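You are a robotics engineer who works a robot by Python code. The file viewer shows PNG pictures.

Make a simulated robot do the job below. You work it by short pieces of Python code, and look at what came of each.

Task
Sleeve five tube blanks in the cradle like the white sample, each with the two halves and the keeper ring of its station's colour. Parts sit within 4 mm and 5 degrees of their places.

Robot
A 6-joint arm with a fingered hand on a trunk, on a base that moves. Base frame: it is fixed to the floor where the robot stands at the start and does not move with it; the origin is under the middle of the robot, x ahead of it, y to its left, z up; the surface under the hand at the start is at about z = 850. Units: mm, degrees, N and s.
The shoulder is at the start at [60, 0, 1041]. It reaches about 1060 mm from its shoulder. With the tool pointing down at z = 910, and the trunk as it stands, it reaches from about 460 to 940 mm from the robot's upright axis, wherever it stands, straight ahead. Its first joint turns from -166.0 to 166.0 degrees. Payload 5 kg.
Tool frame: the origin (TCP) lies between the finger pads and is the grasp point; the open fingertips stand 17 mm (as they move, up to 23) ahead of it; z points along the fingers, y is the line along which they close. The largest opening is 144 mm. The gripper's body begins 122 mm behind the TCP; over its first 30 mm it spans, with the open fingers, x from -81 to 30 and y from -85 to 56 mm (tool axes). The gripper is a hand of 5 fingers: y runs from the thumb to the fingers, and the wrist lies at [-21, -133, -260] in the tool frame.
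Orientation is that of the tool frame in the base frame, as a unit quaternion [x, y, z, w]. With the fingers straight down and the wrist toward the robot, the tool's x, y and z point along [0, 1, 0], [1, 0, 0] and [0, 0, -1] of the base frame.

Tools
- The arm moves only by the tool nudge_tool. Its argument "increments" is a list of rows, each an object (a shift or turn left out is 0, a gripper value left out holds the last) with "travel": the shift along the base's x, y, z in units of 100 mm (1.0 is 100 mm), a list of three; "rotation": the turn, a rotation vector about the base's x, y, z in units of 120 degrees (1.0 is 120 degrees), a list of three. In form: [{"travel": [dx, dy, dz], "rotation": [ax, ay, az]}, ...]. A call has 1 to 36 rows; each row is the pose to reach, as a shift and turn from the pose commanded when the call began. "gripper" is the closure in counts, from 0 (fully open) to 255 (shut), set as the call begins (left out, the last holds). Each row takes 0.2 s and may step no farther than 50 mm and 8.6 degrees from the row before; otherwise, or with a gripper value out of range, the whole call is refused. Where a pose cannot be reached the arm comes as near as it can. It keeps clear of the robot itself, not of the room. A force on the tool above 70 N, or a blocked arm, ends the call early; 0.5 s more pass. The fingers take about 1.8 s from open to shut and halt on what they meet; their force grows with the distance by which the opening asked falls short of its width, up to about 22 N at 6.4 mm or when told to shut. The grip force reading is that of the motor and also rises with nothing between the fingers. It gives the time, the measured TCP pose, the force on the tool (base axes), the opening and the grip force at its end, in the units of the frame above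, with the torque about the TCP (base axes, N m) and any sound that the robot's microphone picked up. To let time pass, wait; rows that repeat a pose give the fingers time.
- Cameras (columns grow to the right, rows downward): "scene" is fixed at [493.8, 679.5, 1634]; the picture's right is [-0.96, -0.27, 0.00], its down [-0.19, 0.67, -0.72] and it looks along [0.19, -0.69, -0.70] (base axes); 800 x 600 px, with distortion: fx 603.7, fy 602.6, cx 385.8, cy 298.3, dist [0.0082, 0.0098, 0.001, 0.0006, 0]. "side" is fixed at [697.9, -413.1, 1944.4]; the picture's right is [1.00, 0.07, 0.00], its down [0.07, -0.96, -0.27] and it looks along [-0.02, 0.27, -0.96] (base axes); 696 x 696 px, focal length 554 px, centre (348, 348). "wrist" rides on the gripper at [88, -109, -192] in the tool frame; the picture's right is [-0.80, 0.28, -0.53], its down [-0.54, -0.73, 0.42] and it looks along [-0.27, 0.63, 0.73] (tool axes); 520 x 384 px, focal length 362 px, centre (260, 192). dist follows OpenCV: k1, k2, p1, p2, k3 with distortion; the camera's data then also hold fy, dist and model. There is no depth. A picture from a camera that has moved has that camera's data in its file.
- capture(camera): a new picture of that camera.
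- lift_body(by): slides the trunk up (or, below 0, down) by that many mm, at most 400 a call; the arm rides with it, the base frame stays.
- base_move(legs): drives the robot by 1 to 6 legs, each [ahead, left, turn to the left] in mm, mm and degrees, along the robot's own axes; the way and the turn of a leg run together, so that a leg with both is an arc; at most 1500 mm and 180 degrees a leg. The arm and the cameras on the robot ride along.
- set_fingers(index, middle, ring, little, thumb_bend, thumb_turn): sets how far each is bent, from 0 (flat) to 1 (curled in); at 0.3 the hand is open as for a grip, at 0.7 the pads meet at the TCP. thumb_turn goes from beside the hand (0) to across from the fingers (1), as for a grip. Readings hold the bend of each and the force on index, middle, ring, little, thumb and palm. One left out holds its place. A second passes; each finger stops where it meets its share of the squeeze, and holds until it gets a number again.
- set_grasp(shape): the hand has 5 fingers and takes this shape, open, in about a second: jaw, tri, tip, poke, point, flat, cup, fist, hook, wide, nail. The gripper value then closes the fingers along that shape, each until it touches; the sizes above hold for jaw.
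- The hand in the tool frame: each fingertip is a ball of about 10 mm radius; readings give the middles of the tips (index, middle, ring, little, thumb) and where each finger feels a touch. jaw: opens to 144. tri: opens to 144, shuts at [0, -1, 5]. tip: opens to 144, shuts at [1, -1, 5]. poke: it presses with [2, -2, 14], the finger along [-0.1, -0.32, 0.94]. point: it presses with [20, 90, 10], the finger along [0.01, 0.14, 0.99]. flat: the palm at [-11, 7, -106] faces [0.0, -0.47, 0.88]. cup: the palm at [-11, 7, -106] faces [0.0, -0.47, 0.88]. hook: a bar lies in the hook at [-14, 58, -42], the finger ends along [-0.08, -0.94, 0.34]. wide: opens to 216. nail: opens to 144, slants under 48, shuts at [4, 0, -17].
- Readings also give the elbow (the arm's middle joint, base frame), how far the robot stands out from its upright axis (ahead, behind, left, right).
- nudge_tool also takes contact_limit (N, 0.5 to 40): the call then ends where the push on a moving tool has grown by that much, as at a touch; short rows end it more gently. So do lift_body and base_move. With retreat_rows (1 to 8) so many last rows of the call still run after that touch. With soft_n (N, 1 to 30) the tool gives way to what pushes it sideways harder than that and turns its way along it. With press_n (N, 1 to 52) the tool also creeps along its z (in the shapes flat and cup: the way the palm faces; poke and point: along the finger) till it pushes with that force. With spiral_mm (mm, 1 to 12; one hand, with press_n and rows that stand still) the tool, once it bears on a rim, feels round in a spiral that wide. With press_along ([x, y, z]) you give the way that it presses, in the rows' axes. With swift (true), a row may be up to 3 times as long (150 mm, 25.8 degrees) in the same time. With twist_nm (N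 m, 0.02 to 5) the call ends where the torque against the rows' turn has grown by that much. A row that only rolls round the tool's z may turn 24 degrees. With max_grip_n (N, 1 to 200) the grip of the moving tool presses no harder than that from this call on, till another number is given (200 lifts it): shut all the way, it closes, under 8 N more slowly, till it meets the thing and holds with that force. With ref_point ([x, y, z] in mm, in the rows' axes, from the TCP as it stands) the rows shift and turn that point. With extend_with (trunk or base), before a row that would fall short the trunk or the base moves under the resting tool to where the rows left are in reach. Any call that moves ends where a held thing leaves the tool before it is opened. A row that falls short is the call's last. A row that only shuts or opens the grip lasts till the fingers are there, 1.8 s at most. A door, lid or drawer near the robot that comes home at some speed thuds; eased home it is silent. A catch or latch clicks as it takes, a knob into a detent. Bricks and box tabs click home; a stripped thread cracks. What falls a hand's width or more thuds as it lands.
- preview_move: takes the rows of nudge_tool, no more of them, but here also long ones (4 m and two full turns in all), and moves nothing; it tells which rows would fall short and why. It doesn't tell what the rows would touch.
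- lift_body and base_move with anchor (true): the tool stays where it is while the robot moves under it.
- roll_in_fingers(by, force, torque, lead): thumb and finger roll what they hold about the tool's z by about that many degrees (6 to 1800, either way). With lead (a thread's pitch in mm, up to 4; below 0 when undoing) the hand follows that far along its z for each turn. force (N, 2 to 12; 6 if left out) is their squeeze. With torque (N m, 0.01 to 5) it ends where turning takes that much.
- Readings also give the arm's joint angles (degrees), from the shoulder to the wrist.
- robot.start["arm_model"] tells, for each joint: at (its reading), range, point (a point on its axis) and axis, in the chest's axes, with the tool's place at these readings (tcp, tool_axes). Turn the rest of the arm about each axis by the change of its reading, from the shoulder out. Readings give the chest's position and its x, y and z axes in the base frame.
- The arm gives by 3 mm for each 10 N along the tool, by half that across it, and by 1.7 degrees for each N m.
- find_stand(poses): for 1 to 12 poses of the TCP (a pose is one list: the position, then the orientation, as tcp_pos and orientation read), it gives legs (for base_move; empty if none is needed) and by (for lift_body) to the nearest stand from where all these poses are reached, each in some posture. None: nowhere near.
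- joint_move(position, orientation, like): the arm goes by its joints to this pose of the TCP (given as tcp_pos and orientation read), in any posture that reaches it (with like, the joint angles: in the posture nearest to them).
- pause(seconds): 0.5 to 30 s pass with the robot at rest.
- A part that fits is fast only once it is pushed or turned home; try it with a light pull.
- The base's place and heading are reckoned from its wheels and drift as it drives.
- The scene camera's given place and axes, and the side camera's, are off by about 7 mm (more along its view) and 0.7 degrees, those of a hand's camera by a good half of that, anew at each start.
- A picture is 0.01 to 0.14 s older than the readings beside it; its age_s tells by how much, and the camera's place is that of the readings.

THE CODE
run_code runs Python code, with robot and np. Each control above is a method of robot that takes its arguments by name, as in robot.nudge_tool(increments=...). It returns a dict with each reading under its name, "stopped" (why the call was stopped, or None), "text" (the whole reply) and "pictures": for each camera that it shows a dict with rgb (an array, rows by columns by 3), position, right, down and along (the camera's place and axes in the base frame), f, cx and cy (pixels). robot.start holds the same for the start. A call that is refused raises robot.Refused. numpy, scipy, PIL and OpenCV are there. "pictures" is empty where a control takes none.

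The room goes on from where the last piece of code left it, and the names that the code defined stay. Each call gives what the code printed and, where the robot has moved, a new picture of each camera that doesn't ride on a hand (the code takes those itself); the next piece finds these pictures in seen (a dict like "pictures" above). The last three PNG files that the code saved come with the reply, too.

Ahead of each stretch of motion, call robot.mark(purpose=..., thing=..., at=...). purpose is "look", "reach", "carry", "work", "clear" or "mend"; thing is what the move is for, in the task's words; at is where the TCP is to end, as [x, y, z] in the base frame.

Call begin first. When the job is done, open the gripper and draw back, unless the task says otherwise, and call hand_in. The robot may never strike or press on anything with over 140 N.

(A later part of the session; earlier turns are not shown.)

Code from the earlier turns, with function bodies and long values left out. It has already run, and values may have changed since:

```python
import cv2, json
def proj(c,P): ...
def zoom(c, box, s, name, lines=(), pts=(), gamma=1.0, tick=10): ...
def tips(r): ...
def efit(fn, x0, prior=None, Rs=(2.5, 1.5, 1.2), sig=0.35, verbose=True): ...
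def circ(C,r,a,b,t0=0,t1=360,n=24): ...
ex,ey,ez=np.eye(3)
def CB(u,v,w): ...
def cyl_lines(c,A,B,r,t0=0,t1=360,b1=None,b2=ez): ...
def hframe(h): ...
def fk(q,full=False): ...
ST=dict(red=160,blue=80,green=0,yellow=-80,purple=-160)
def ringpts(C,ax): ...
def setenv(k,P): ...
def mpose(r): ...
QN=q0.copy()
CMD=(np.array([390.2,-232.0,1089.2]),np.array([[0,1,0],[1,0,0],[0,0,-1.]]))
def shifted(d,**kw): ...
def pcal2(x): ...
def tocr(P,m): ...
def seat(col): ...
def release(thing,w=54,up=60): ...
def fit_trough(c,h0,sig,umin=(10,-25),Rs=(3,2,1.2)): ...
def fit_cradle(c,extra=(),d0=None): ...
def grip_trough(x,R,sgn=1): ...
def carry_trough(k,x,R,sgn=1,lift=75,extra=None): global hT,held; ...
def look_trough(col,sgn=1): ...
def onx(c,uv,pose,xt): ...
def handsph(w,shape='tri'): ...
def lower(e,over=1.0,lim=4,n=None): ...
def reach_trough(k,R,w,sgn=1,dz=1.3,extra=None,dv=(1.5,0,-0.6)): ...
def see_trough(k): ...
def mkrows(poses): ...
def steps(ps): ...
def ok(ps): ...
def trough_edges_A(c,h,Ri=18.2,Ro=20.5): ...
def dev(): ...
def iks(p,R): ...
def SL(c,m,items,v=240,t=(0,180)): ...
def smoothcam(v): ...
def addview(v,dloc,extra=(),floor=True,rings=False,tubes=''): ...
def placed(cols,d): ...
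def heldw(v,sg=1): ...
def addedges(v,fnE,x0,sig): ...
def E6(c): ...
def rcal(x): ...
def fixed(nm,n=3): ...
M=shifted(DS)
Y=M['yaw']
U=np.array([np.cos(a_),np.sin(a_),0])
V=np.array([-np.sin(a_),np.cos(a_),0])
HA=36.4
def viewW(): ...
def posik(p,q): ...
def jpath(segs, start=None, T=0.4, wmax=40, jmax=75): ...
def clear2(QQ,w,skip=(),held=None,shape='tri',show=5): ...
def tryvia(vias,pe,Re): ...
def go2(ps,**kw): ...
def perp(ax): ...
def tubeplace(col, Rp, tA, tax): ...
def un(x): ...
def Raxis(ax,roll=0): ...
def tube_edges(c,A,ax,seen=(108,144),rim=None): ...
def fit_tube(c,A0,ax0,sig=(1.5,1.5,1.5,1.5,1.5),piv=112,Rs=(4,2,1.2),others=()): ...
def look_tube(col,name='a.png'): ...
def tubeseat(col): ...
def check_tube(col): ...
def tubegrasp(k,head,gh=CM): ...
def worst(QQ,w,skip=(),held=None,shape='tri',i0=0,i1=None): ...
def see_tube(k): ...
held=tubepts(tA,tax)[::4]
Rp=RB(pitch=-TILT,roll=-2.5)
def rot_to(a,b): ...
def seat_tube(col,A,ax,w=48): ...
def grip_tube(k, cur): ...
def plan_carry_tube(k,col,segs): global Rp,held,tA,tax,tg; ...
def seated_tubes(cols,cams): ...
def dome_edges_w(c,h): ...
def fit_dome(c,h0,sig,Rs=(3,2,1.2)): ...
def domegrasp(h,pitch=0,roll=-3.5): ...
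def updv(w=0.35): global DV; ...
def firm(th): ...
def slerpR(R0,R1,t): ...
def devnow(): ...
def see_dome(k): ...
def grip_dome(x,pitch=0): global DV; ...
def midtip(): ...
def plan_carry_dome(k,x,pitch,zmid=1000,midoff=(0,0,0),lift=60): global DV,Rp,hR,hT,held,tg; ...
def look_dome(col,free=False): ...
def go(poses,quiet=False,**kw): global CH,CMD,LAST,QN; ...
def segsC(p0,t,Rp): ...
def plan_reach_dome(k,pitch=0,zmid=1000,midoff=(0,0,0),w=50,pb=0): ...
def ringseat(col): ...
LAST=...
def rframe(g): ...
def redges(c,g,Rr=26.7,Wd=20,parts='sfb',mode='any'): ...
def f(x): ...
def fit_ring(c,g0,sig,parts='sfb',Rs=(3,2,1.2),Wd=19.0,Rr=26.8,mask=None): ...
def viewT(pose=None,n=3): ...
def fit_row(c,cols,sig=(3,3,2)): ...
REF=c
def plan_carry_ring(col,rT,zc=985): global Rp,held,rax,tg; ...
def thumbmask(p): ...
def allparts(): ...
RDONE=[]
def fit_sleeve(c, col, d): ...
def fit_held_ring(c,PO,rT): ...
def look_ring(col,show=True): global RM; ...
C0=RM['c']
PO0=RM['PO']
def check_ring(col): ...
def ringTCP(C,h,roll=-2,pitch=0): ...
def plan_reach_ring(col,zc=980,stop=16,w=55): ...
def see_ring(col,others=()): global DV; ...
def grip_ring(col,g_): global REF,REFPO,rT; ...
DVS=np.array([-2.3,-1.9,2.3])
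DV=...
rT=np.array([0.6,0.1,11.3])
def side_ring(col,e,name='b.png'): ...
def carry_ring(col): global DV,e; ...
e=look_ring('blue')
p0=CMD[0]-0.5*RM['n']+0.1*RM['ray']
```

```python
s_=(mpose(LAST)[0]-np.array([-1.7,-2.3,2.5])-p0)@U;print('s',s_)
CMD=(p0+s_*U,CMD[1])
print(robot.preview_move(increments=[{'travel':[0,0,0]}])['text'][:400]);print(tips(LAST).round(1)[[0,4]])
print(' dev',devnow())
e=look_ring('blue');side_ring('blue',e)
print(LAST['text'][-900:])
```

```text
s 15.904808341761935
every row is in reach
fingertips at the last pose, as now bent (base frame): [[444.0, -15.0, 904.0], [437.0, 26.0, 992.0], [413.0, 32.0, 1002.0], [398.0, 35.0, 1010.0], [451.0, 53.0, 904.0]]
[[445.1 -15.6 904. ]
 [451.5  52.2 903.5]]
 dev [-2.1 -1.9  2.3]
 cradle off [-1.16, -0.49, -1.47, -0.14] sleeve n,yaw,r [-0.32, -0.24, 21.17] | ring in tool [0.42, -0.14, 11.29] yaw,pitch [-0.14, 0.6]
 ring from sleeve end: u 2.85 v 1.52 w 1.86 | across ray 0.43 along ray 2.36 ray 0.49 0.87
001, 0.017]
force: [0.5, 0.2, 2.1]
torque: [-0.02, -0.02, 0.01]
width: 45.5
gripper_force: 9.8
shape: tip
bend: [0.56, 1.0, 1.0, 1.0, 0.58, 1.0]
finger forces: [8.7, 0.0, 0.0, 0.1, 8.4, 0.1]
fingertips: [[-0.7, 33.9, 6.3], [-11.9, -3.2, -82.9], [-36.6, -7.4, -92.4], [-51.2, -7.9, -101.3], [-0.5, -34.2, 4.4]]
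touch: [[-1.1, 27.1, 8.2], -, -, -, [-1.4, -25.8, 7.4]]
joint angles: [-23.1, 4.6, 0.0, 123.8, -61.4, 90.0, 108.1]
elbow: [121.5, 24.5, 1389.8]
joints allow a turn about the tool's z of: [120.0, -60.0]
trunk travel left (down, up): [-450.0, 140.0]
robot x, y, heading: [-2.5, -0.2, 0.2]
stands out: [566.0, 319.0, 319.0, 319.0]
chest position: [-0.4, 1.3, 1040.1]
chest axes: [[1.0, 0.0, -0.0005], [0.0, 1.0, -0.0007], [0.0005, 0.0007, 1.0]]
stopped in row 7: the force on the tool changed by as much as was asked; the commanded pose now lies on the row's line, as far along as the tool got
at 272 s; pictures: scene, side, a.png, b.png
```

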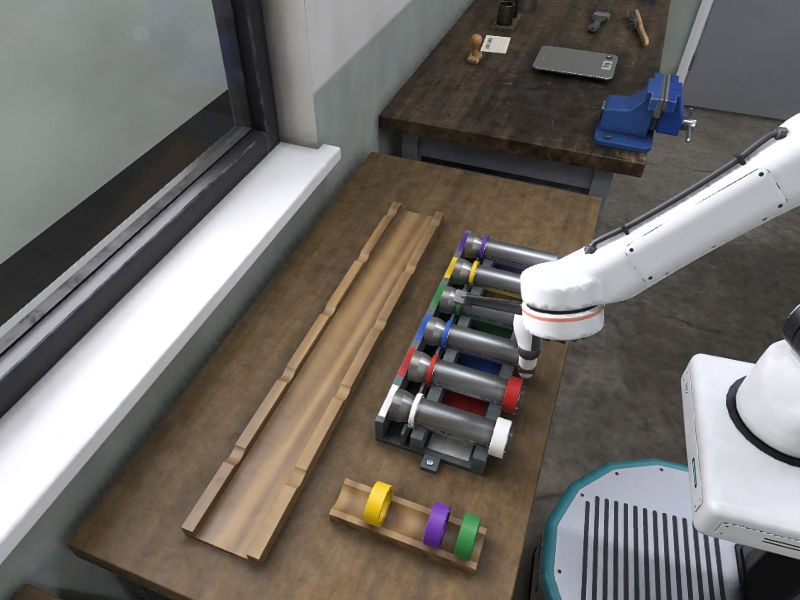

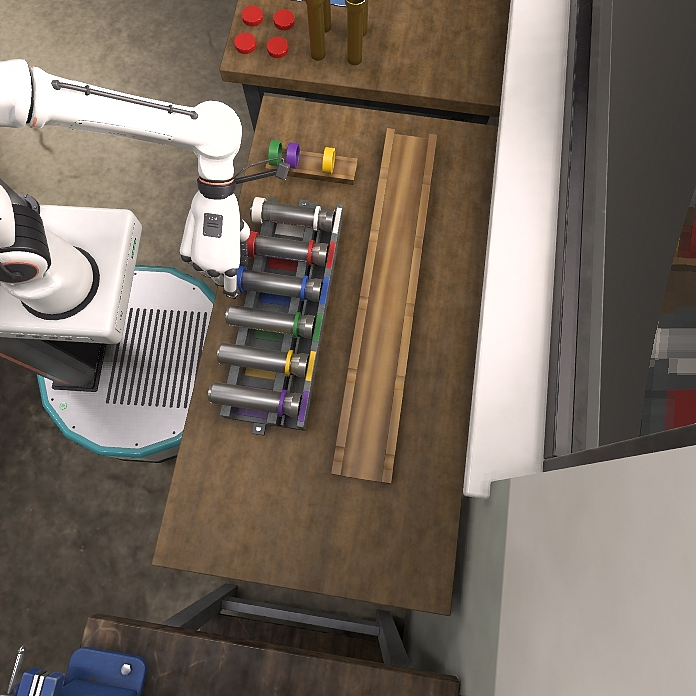

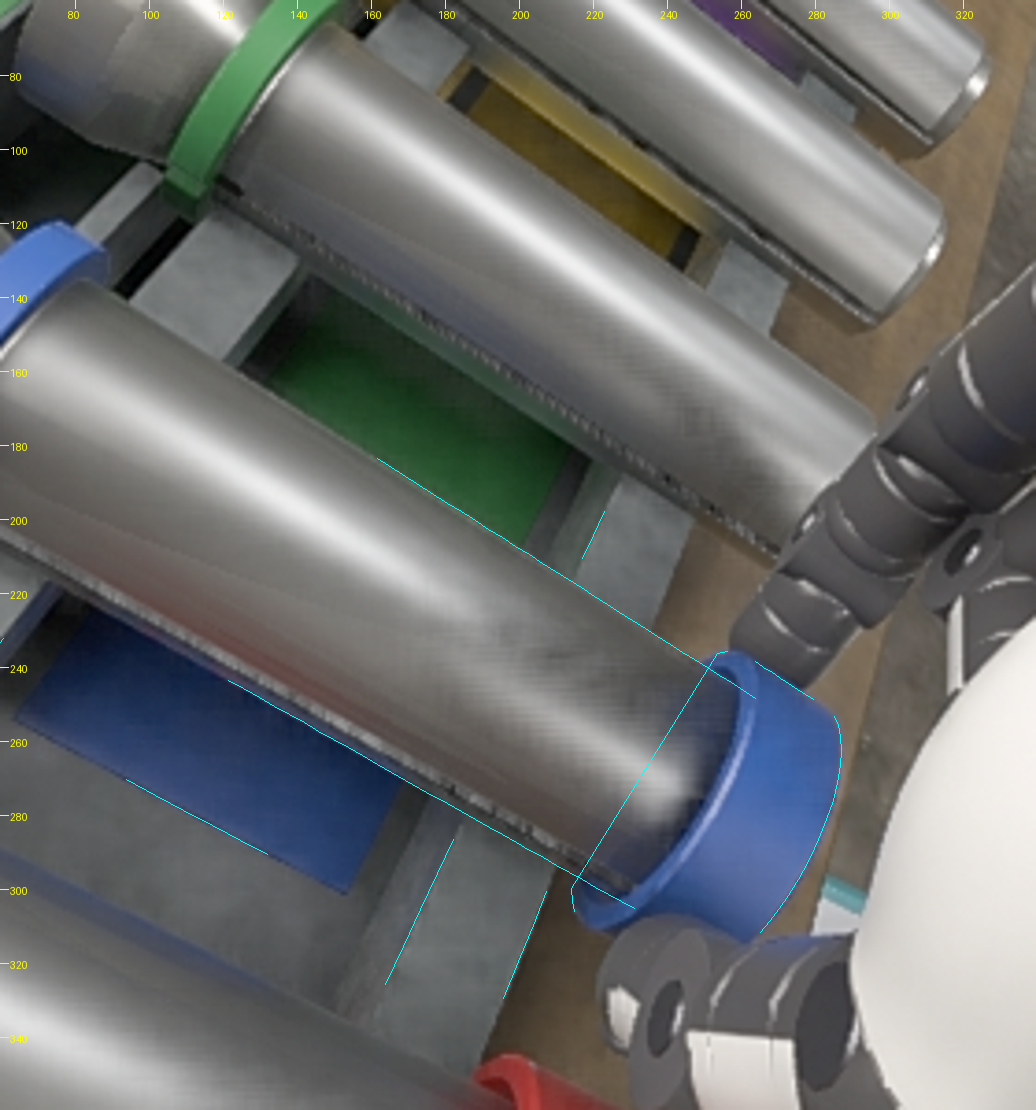

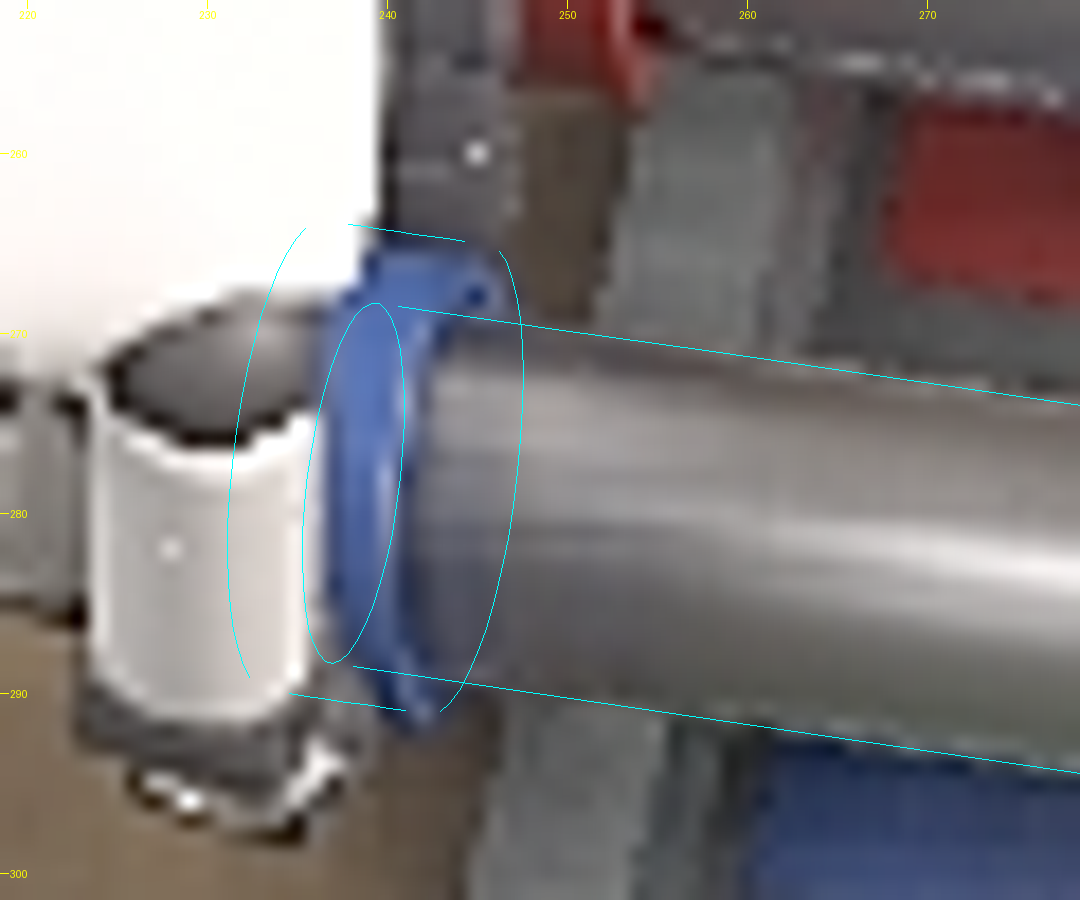

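```python
p0=CMD[0]+[0,0,1.0]-0.1*V
def slide(p0,ss,lim=3):
    global CMD
    R=CMD[1];r=go([(p0+s_*U,R) for s_ in ss],contact_limit=lim)
    if r['stopped']:
        s_=(0.6*mpose(r)[0]+0.4*fk(QN)[0]-DV-p0)@U;CMD=(p0+min(s_,ss[-1])*U,R);print('   got to',round(s_,1),'of',ss[-1])
    return r
DV=np.array([-1.9,-2.1,2.5])
r=slide(p0,(1.5,5.5,9.3),lim=4)
pr=check_ring('blue')
```

```text
t 273.0 tcp [456.8  18.1 910.4] dev [-3.1 -1.9  2.3] rot [-0.24, 0.28, 0.12] F [-0.2, 0.0, -1.4] Tq [0.01, 0.02, -0.01] w 45.6 gf 10.2 ff [7.8, 0.0, 0.0, 0.0, 7.8, 0.0] stop None
   tips [[-0.7, 33.9, 6.3], [-11.9, -3.2, -82.9], [-0.5, -34.2, 4.4]] chest z 1040.0 ['touch: [[-1.4, 27.4, 8.2], -, -, -, [-0.7, -24.6, 7.6]]']
 cradle off [0.28, -0.3, -1.03, -0.17] ring in cradle [-66.58, 79.42, 36.4] [-0.1, 1.0] in tool [-0.6, 1.1, 13.8]
at 273 s; pictures: scene, side, a.png, b.png
```

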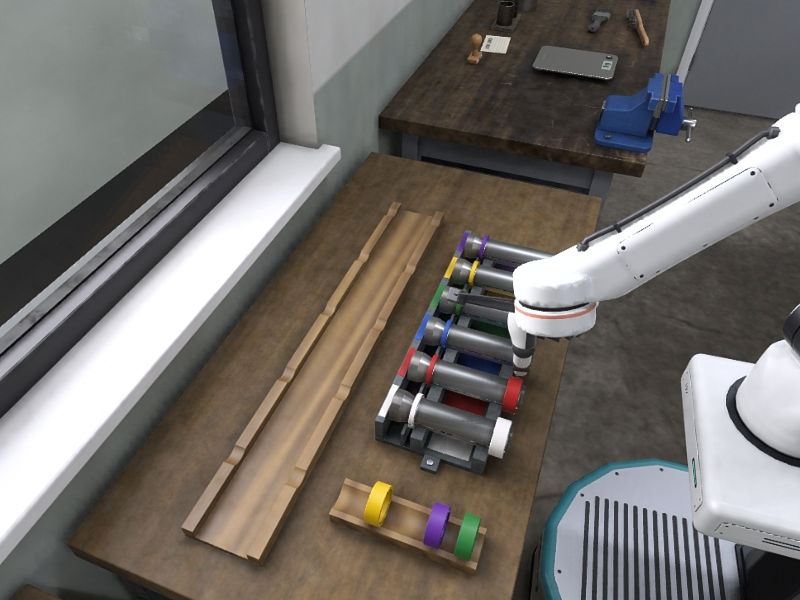

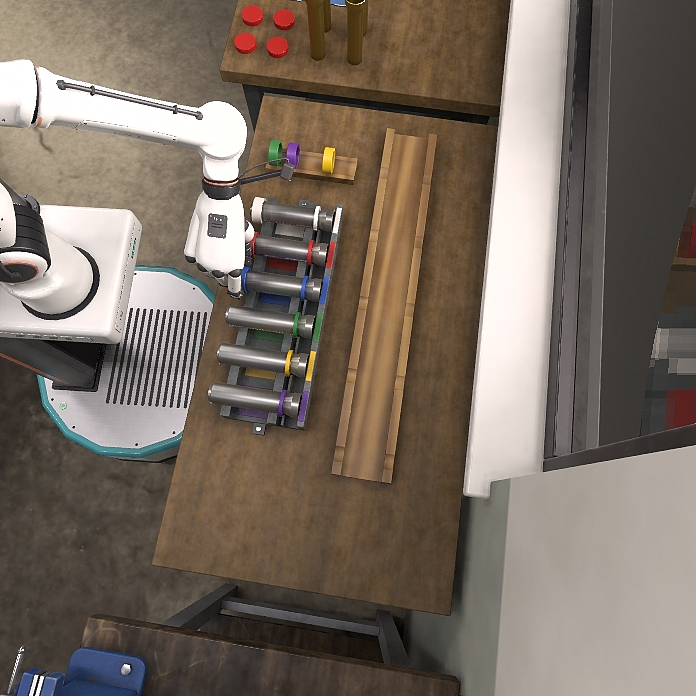

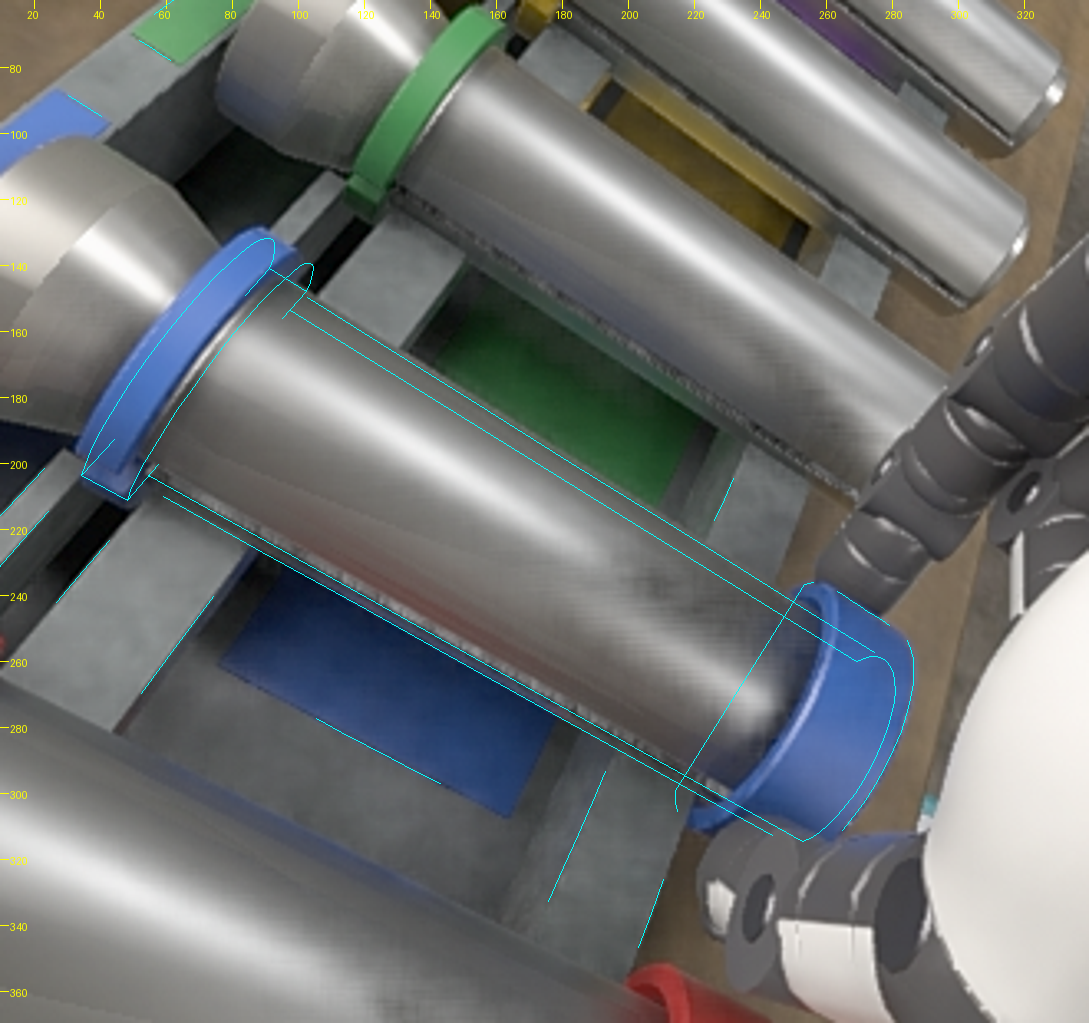

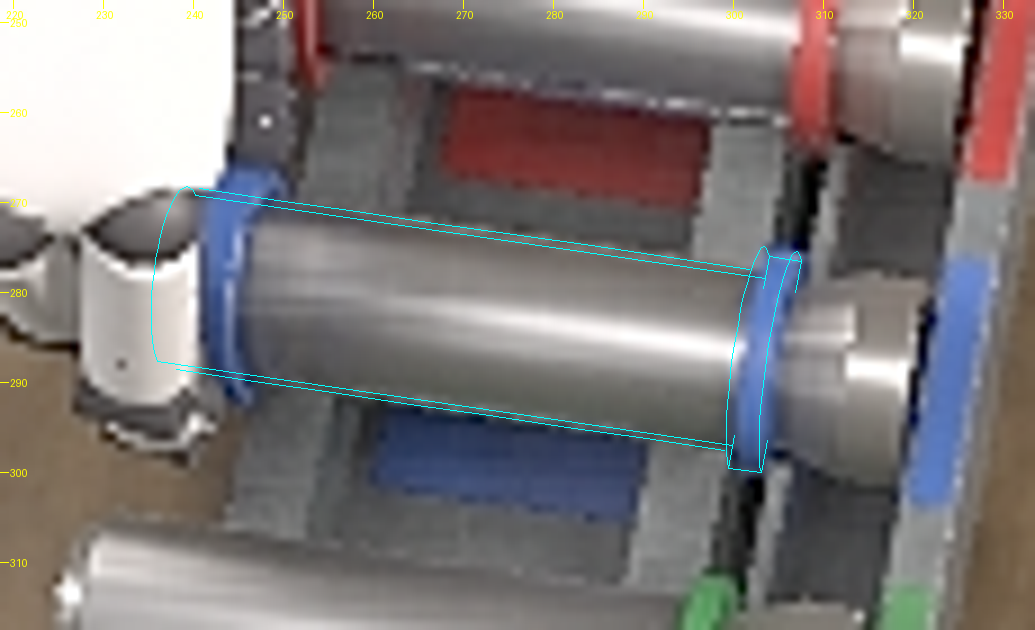

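```python
def collar_u(c,col,d,m):
    # dome collar: u, from its two rim circles
    h=seat(col)+np.r_[d[:3],0,0,0];C,a,b,n=hframe(h);v_=c['position']-C;ang=np.degrees(np.arctan2(v_@n,v_@b));t0,t1=max(12,ang-62),min(168,ang+62)
    f=lambda x:[(c,circ(C+a*(62.5+x[0])+n*x[1],26.1,b,n,t0,t1,24),'sat'),(c,circ(C+a*(70+x[0])+n*x[1],26.1,b,n,t0,t1,24),'sat')]
    best=[]
    for u0 in (0,1.5,3):
        x,s=efit(f,[u0,0],lambda x:np.array([(x[0]-u0)/3,x[1]/.3]),Rs=(2.5,1.5,1.2),verbose=False);best.append(round(59.75+x[0],1))
    return best
c,PO=viewT();d,L=fit_cradle(c,[held@PO[1].T+PO[0]]+allparts(),np.zeros(4));m=shifted(d)
for k in ('blue','green'): print(k,collar_u(c,k,d,m))
s2=fixed('scene',4);d2=fixed('side',4)
for k in ST: print(k,'side',collar_u(d2,k,np.zeros(4),M),'scene',collar_u(s2,k,np.zeros(4),M))
zoom(c,(0,90,130,230),8,'a.png',gamma=0.65,tick=10)
u=proj(s2,CB(60,80,HA))[0];zoom(s2,(u[0]-50,u[1]-55,u[0]+45,u[1]+95),8,'b.png',gamma=.7)
```

```text
blue [np.float64(59.2), np.float64(62.0), np.float64(62.0)]
green [np.float64(60.4), np.float64(60.4), np.float64(62.8)]
red side [np.float64(60.5), np.float64(60.5), np.float64(60.5)] scene [np.float64(60.1), np.float64(60.1), np.float64(60.1)]
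blue side [np.float64(62.0), np.float64(62.0), np.float64(62.0)] scene [np.float64(61.6), np.float64(61.6), np.float64(61.6)]
green side [np.float64(60.6), np.float64(60.7), np.float64(60.6)] scene [np.float64(60.2), np.float64(60.2), np.float64(60.3)]
yellow side [np.float64(60.0), np.float64(60.0), np.float64(60.0)] scene [np.float64(59.6), np.float64(59.6), np.float64(59.6)]
purple side [np.float64(62.1), np.float64(62.1), np.float64(62.1)] scene [np.float64(61.7), np.float64(61.7), np.float64(61.7)]
at 273 s; pictures: a.png, b.png
```

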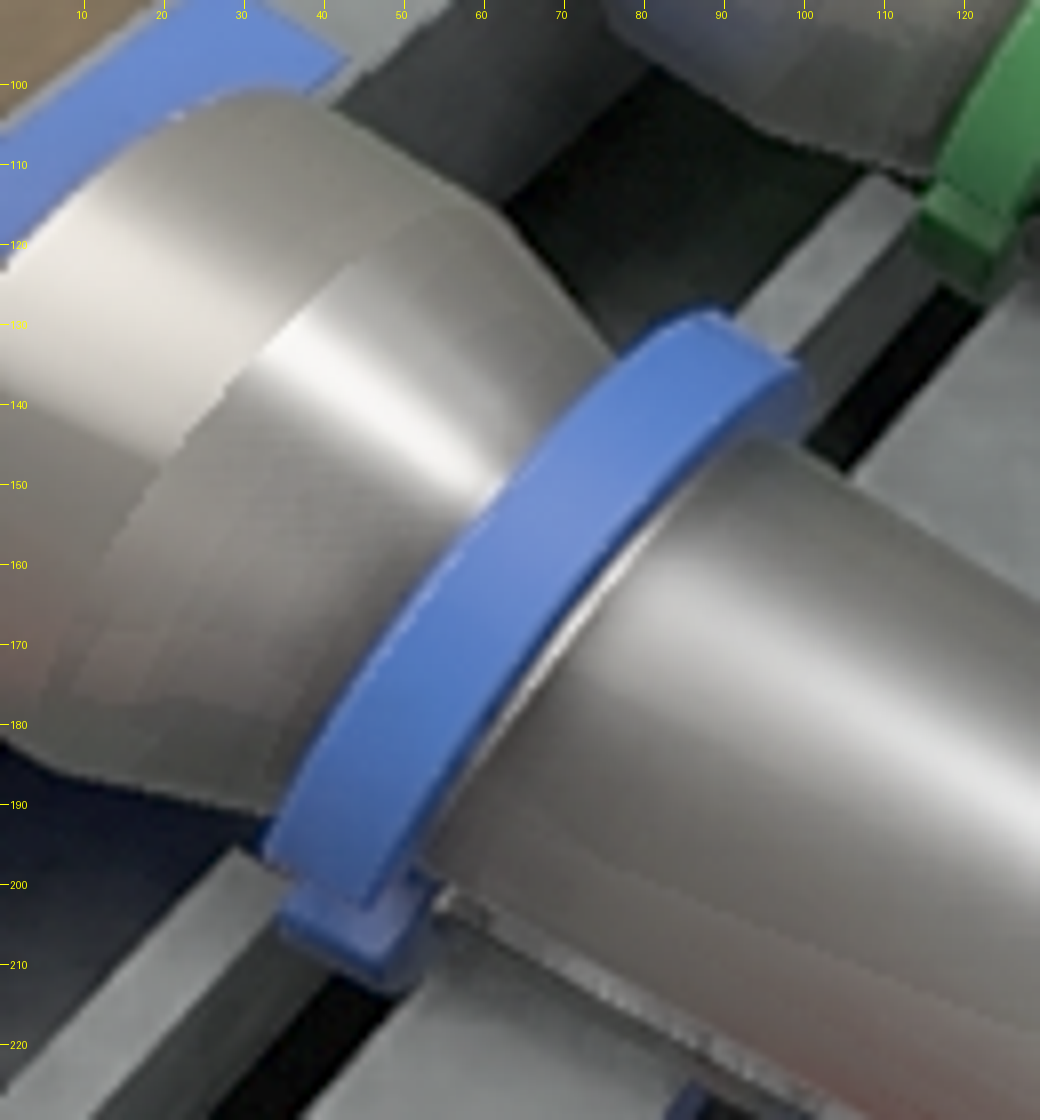

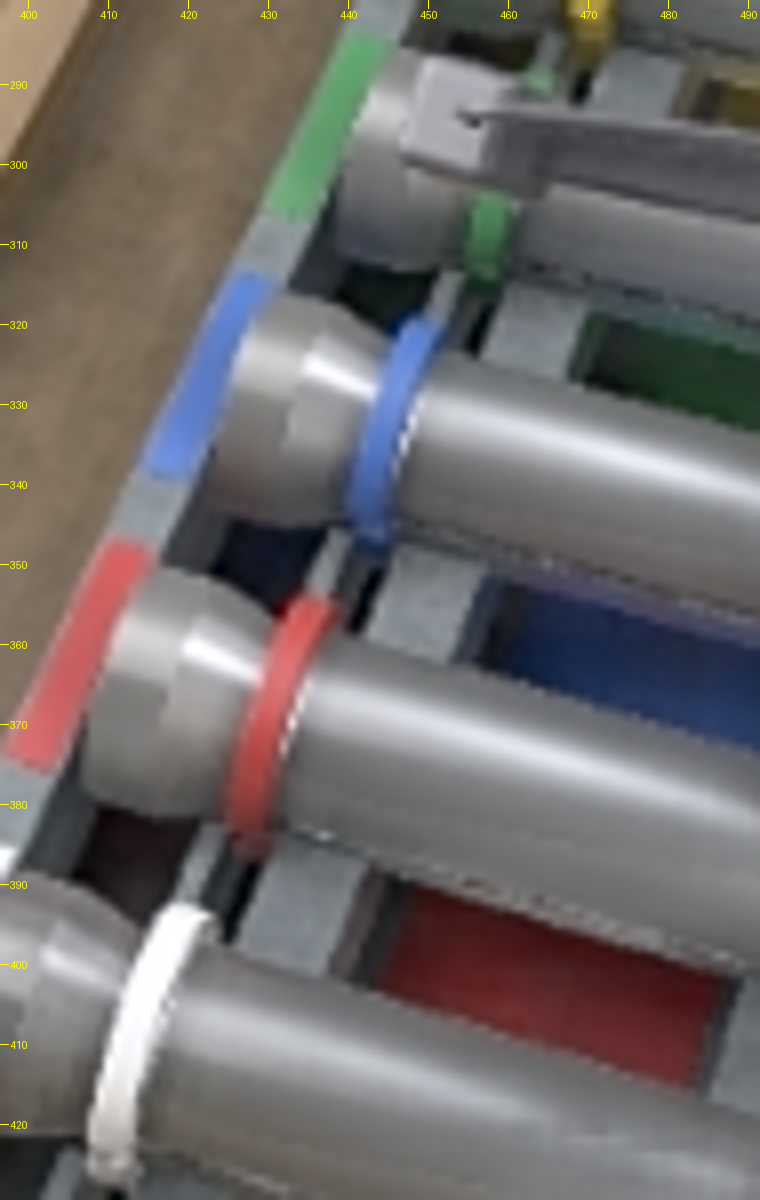

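```python
from PIL import Image,ImageDraw
def unwrap(c,v0,d,r,u0,u1,t0=-35,t1=35,su=6,st=5,side=1,label=''):
    us=np.arange(u0,u1,1/su);ts=np.radians(np.arange(t1,t0,-1/st));O=CB(0,v0,HA)+d[:3]
    P=O+us[None,:,None]*U+r*(side*np.cos(ts)[:,None,None]*V+np.sin(ts)[:,None,None]*ez)
    q=proj(c,P.reshape(-1,3)).reshape(len(ts),len(us),2).astype(np.float32)
    im=cv2.remap(np.asarray(c['rgb'],np.float32),q[...,0],q[...,1],cv2.INTER_CUBIC);im=(255*np.clip(im/255,0,1)**0.6).astype(np.uint8)
    I=Image.fromarray(im);D=ImageDraw.Draw(I)
    for t in range(t0+5,t1,5): y=(t1-t)*st;D.line([(0,y),(10 if t%10==0 else 5,y)],fill=(255,255,0));(t%10==0) and D.text((12,y-5),str(t),fill=(255,255,0))
    D.text((40,2),label,fill=(0,255,255));return I
def sheet(rows,name):
    W=max(sum(i.width+4 for i in r) for r in rows);Hh=sum(r[0].height+4 for r in rows);S=Image.new('RGB',(W,Hh));y=0
    for r in rows:
        x=0
        for i in r: S.paste(i,(x,y));x+=i.width+4
        y+=r[0].height+4
    S.save(name)
import cv2
d0_,_=fit_cradle(C0,[held@PO0[1].T+PO0[0]]+allparts(),np.zeros(4));print(d0_.round(2),d.round(2))
rows=[]
for cam,dd,ks in((C0,d0_,['blue','green']),(c,d,['green','blue'])):
    for k in ks: rows.append([unwrap(cam,ST[k],dd,26.1,48,72,t0=-25,t1=30,label=k+' collar'),unwrap(cam,ST[k],dd,20.8,-75,55,t0=-25,t1=30,label=k)])
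sheet(rows,'a.png')
u=proj(C0,CB(60,80+20,HA))[0];zoom(C0,(u[0]-30,u[1]-30,u[0]+50,u[1]+30),13,'b.png',gamma=.6,tick=10)
```

```text
[-0.7  0.9 -0.2  0.1] [ 0.3 -0.3 -1.  -0.2]
at 273 s; pictures: a.png, b.png
```

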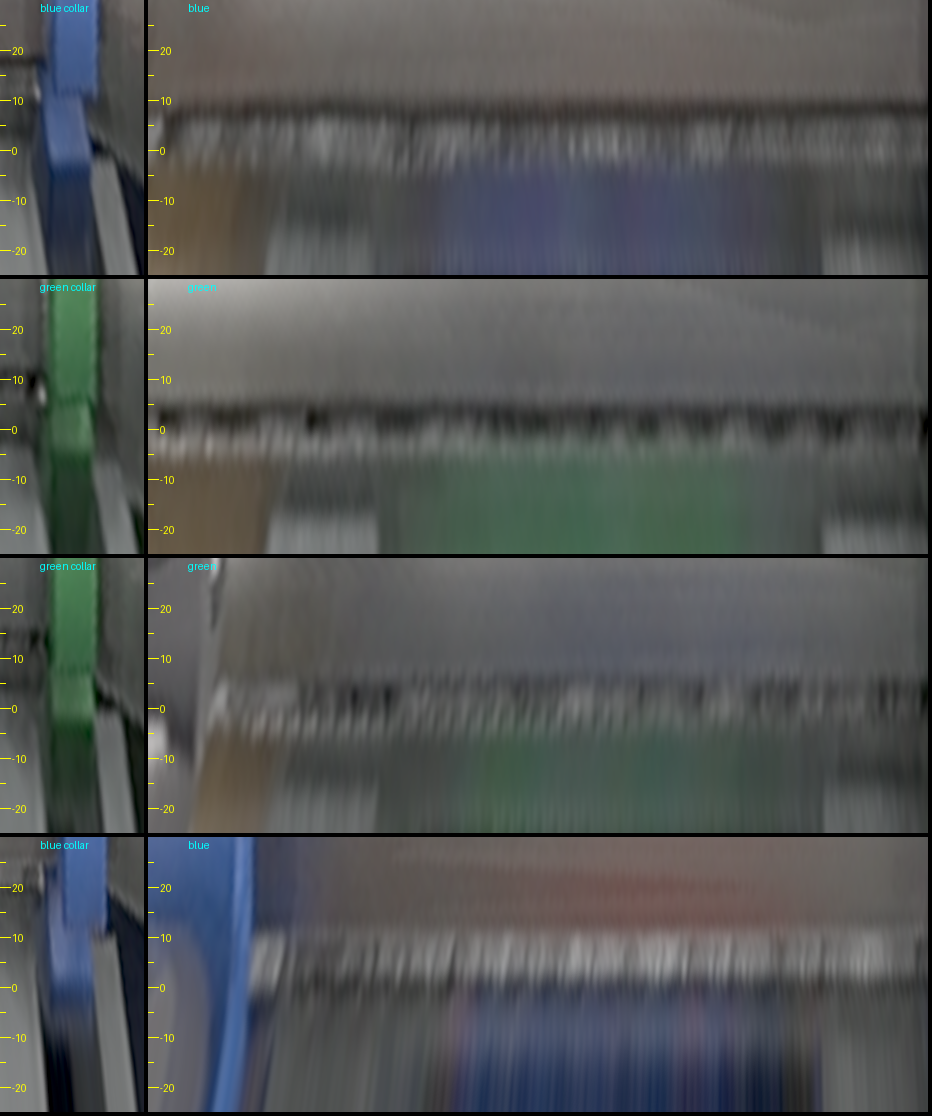

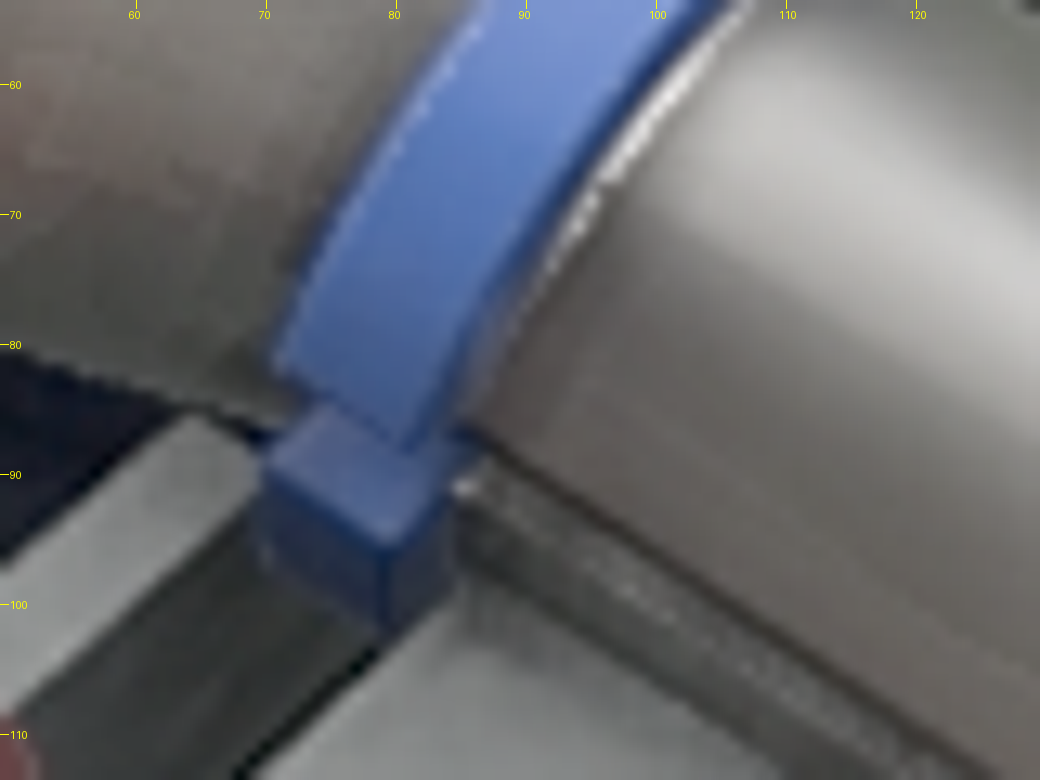

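```python
rows=[]
for k in ['REF','W0','wv','wa','wb','ca','cw','cr','cb']:
    w_=globals()[k];pos=tocr(w_['position'],M);q=proj(w_,np.array([CB(60,266,HA),CB(0,261,HA)]));print(k,pos.round(),q.round().tolist())
Image.fromarray(np.clip(REF['rgb'],0,255).astype(np.uint8)).resize((1040,768),Image.BICUBIC).save('b.png')
s2=fixed('scene',6);d2=fixed('side',6);z4=np.zeros(4)
rows=[[unwrap(s2,v0,z4,26.1,50,70,t0=-25,t1=30,su=4,st=3,label=k),unwrap(s2,v0,z4,20.8,-55,55,t0=-25,t1=30,su=4,st=3,label='+v side'),unwrap(d2,v0,z4,26.1,50,70,t0=-25,t1=30,su=4,st=3,side=-1),unwrap(d2,v0,z4,20.8,-55,55,t0=-25,t1=30,su=4,st=3,side=-1,label='-v side')] for k,v0 in [('sample',240)]+[(k,ST[k]) for k in('red','blue','green','yellow','purple')]]
sheet(rows,'a.png')
```

```text
REF [188. 501. 229.] [[328.0, 175.0], [376.0, 207.0]]
W0 [-224.  -98.  419.] [[-94.0, -40.0], [-150.0, -21.0]]
wv [ 86.  29. 229.] [[44902.0, -79380.0], [-1779.0, 6182.0]]
wa [ 87.  26. 228.] [[21416.0, -37888.0], [-1926.0, 6676.0]]
wb [ 326. -130.  271.] [[3187.0, -63283.0], [808.0, 12593.0]]
ca [-89. -44. 231.] [[339.0, 158.0], [294.0, 128.0]]
cw [146. 267. 223.] [[-350.0, 352.0], [-706.0, 261.0]]
cr [ 88. 264. 241.] [[57.0, 429.0], [180.0, 463.0]]
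cb [146. 267. 223.] [[-350.0, 352.0], [-706.0, 261.0]]
at 273 s; pictures: b.png, a.png
```

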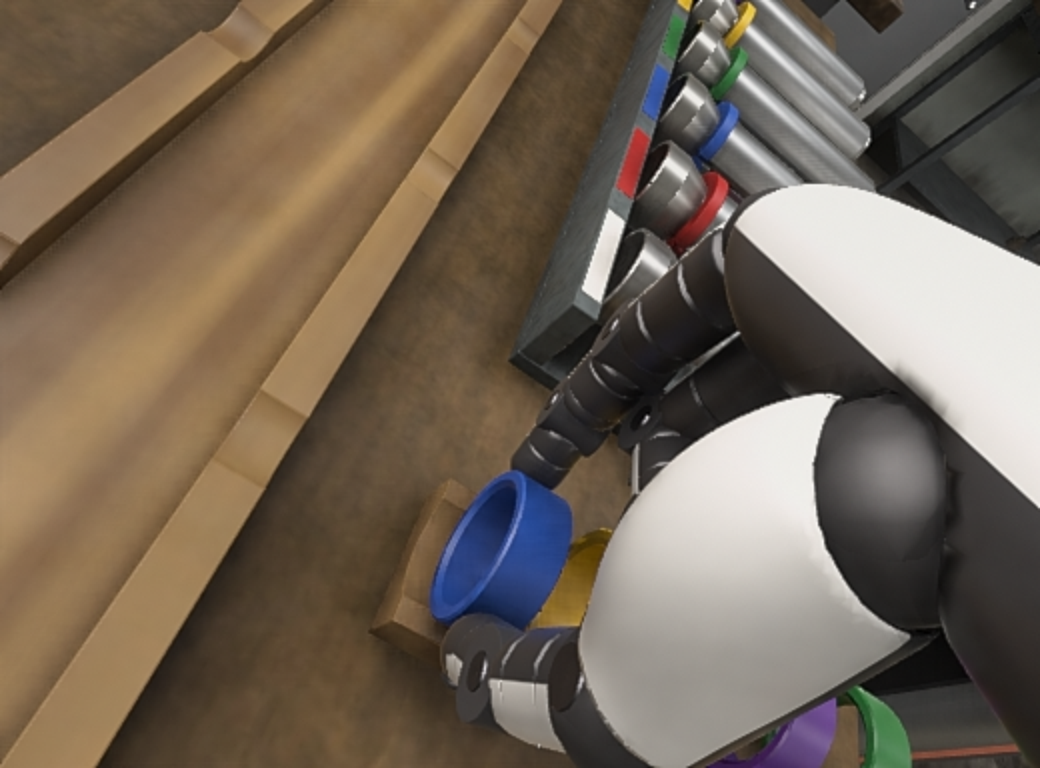

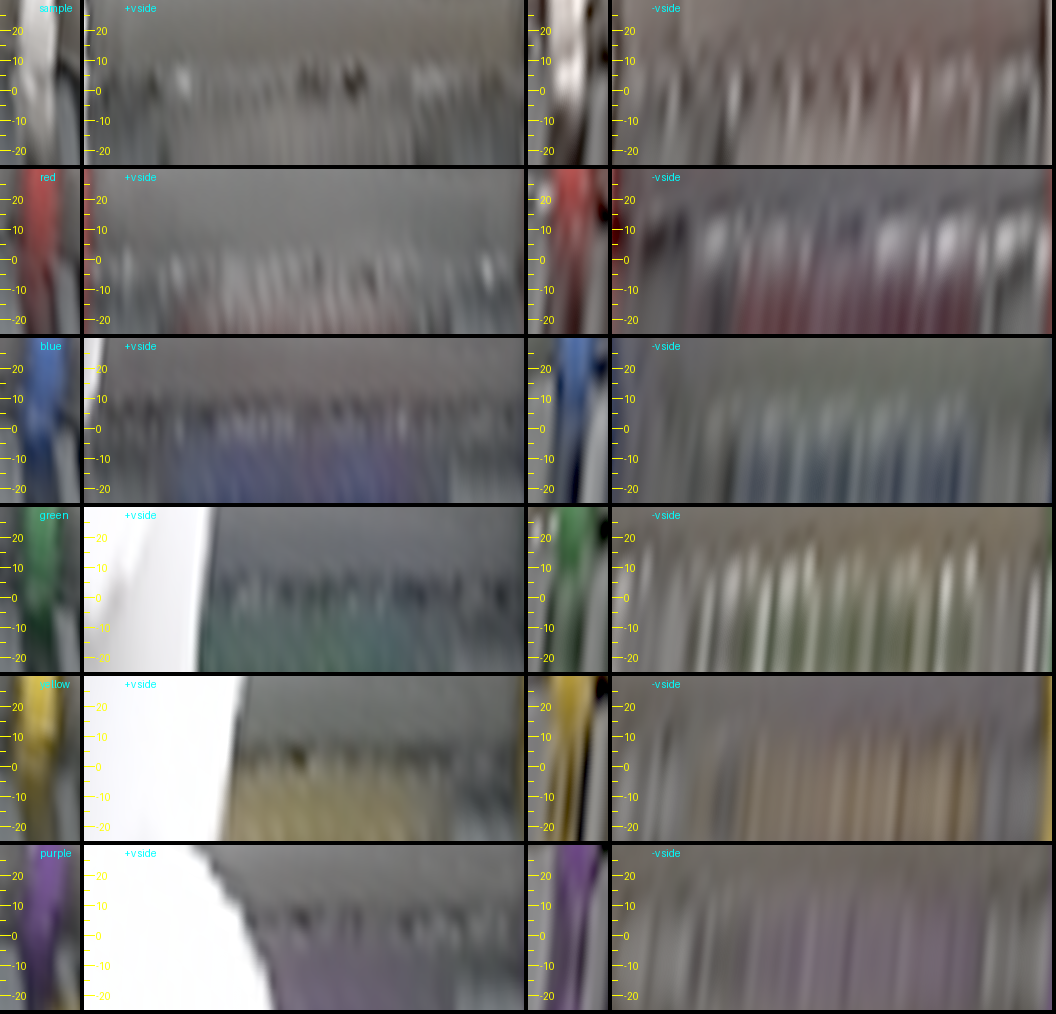

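```python
CBL,dBL=c,d
rows=[[unwrap(cam,ST[k],dd,26.1,48,72,t0=-25,t1=30,label=k+' collar'),unwrap(cam,ST[k],dd,20.8,-75,55,t0=-25,t1=30,label=k)] for cam,dd,k in((C0,d0_,'red'),(c,d,'blue'))]
sheet(rows,'c.png')
r=slide(CMD[0],(1.4,),lim=3)
r=release('blue keeper ring',w=55)
check_ring('blue');RDONE.append('blue');setenv('Rblue',ringpts(ringseat('blue'),U))
ps,w_,g=plan_reach_ring('green');ok(ps)
```

```text
t 273.8 tcp [458.6  18.4 910.8] dev [-2.7 -1.5  2.7] rot [-0.24, 0.16, 0.12] F [-1.6, -0.5, -0.5] Tq [-0.01, 0.01, -0.02] w 45.4 gf 10.1 ff [7.6, 0.1, 0.0, 0.0, 7.5, 0.0] stop None
   tips [[-0.7, 33.9, 6.3], [-11.9, -3.2, -82.9], [-0.5, -34.2, 4.4]] chest z 1040.0 ['touch: [[-1.1, 26.9, 7.7], -, -, -, [-1.0, -25.6, 7.3]]']
 t 275.6 tcp [458.3  18.6 910.5] dev [-3.  -1.3  2.4] rot [-0.13, 0.04, 0.01] F [-0.3, -0.5, 0.1] Tq [0.0, 0.0, 0.01] w 54.2 gf 0.0 ff [0.0, 0.0, 0.0, 0.0, 0.0, 0.0] stop None
   tips [[0.8, 37.5, 6.3], [-11.7, -4.9, -70.8], [0.1, -37.9, 4.6]] chest z 1040.1 []
 cradle off [0.37, -0.73, -1.06, -0.15] ring in cradle [-65.2, 79.49, 36.4] [0.4, 0.5] in tool [-0.5, 1.5, 13.8]
 rows 13 q min [-48.   4.  77. -67.  90. 101.] max [-22.  36. 121. -62. 125. 107.] | near: [('Rblue', (-0.9, 0.0, [1.0, 37.0, 6.0])), ('Rred', (1.7, 0.0, [0.0, -44.0, -8.0])), ('Rgreen', (4.4, 12.0, [1.0, 37.0, 6.0])), ('Dblue', (4.7, 0.0, [1.0, 37.0, 6.0])), ('Tblue', (6.8, 0.0, [1.0, 37.0, 6.0])), ('Dred', (7.7, 0.0, [0.0, -44.0, -8.0])), ('tube_blue', (7.8, 0.0, [1.0, 37.0, 6.0]))]
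 worst 22.2
  every row is in reach (np.float64(45.4), np.float64(0.06))
at 277 s; pictures: scene, side, c.png, a.png, b.png
```

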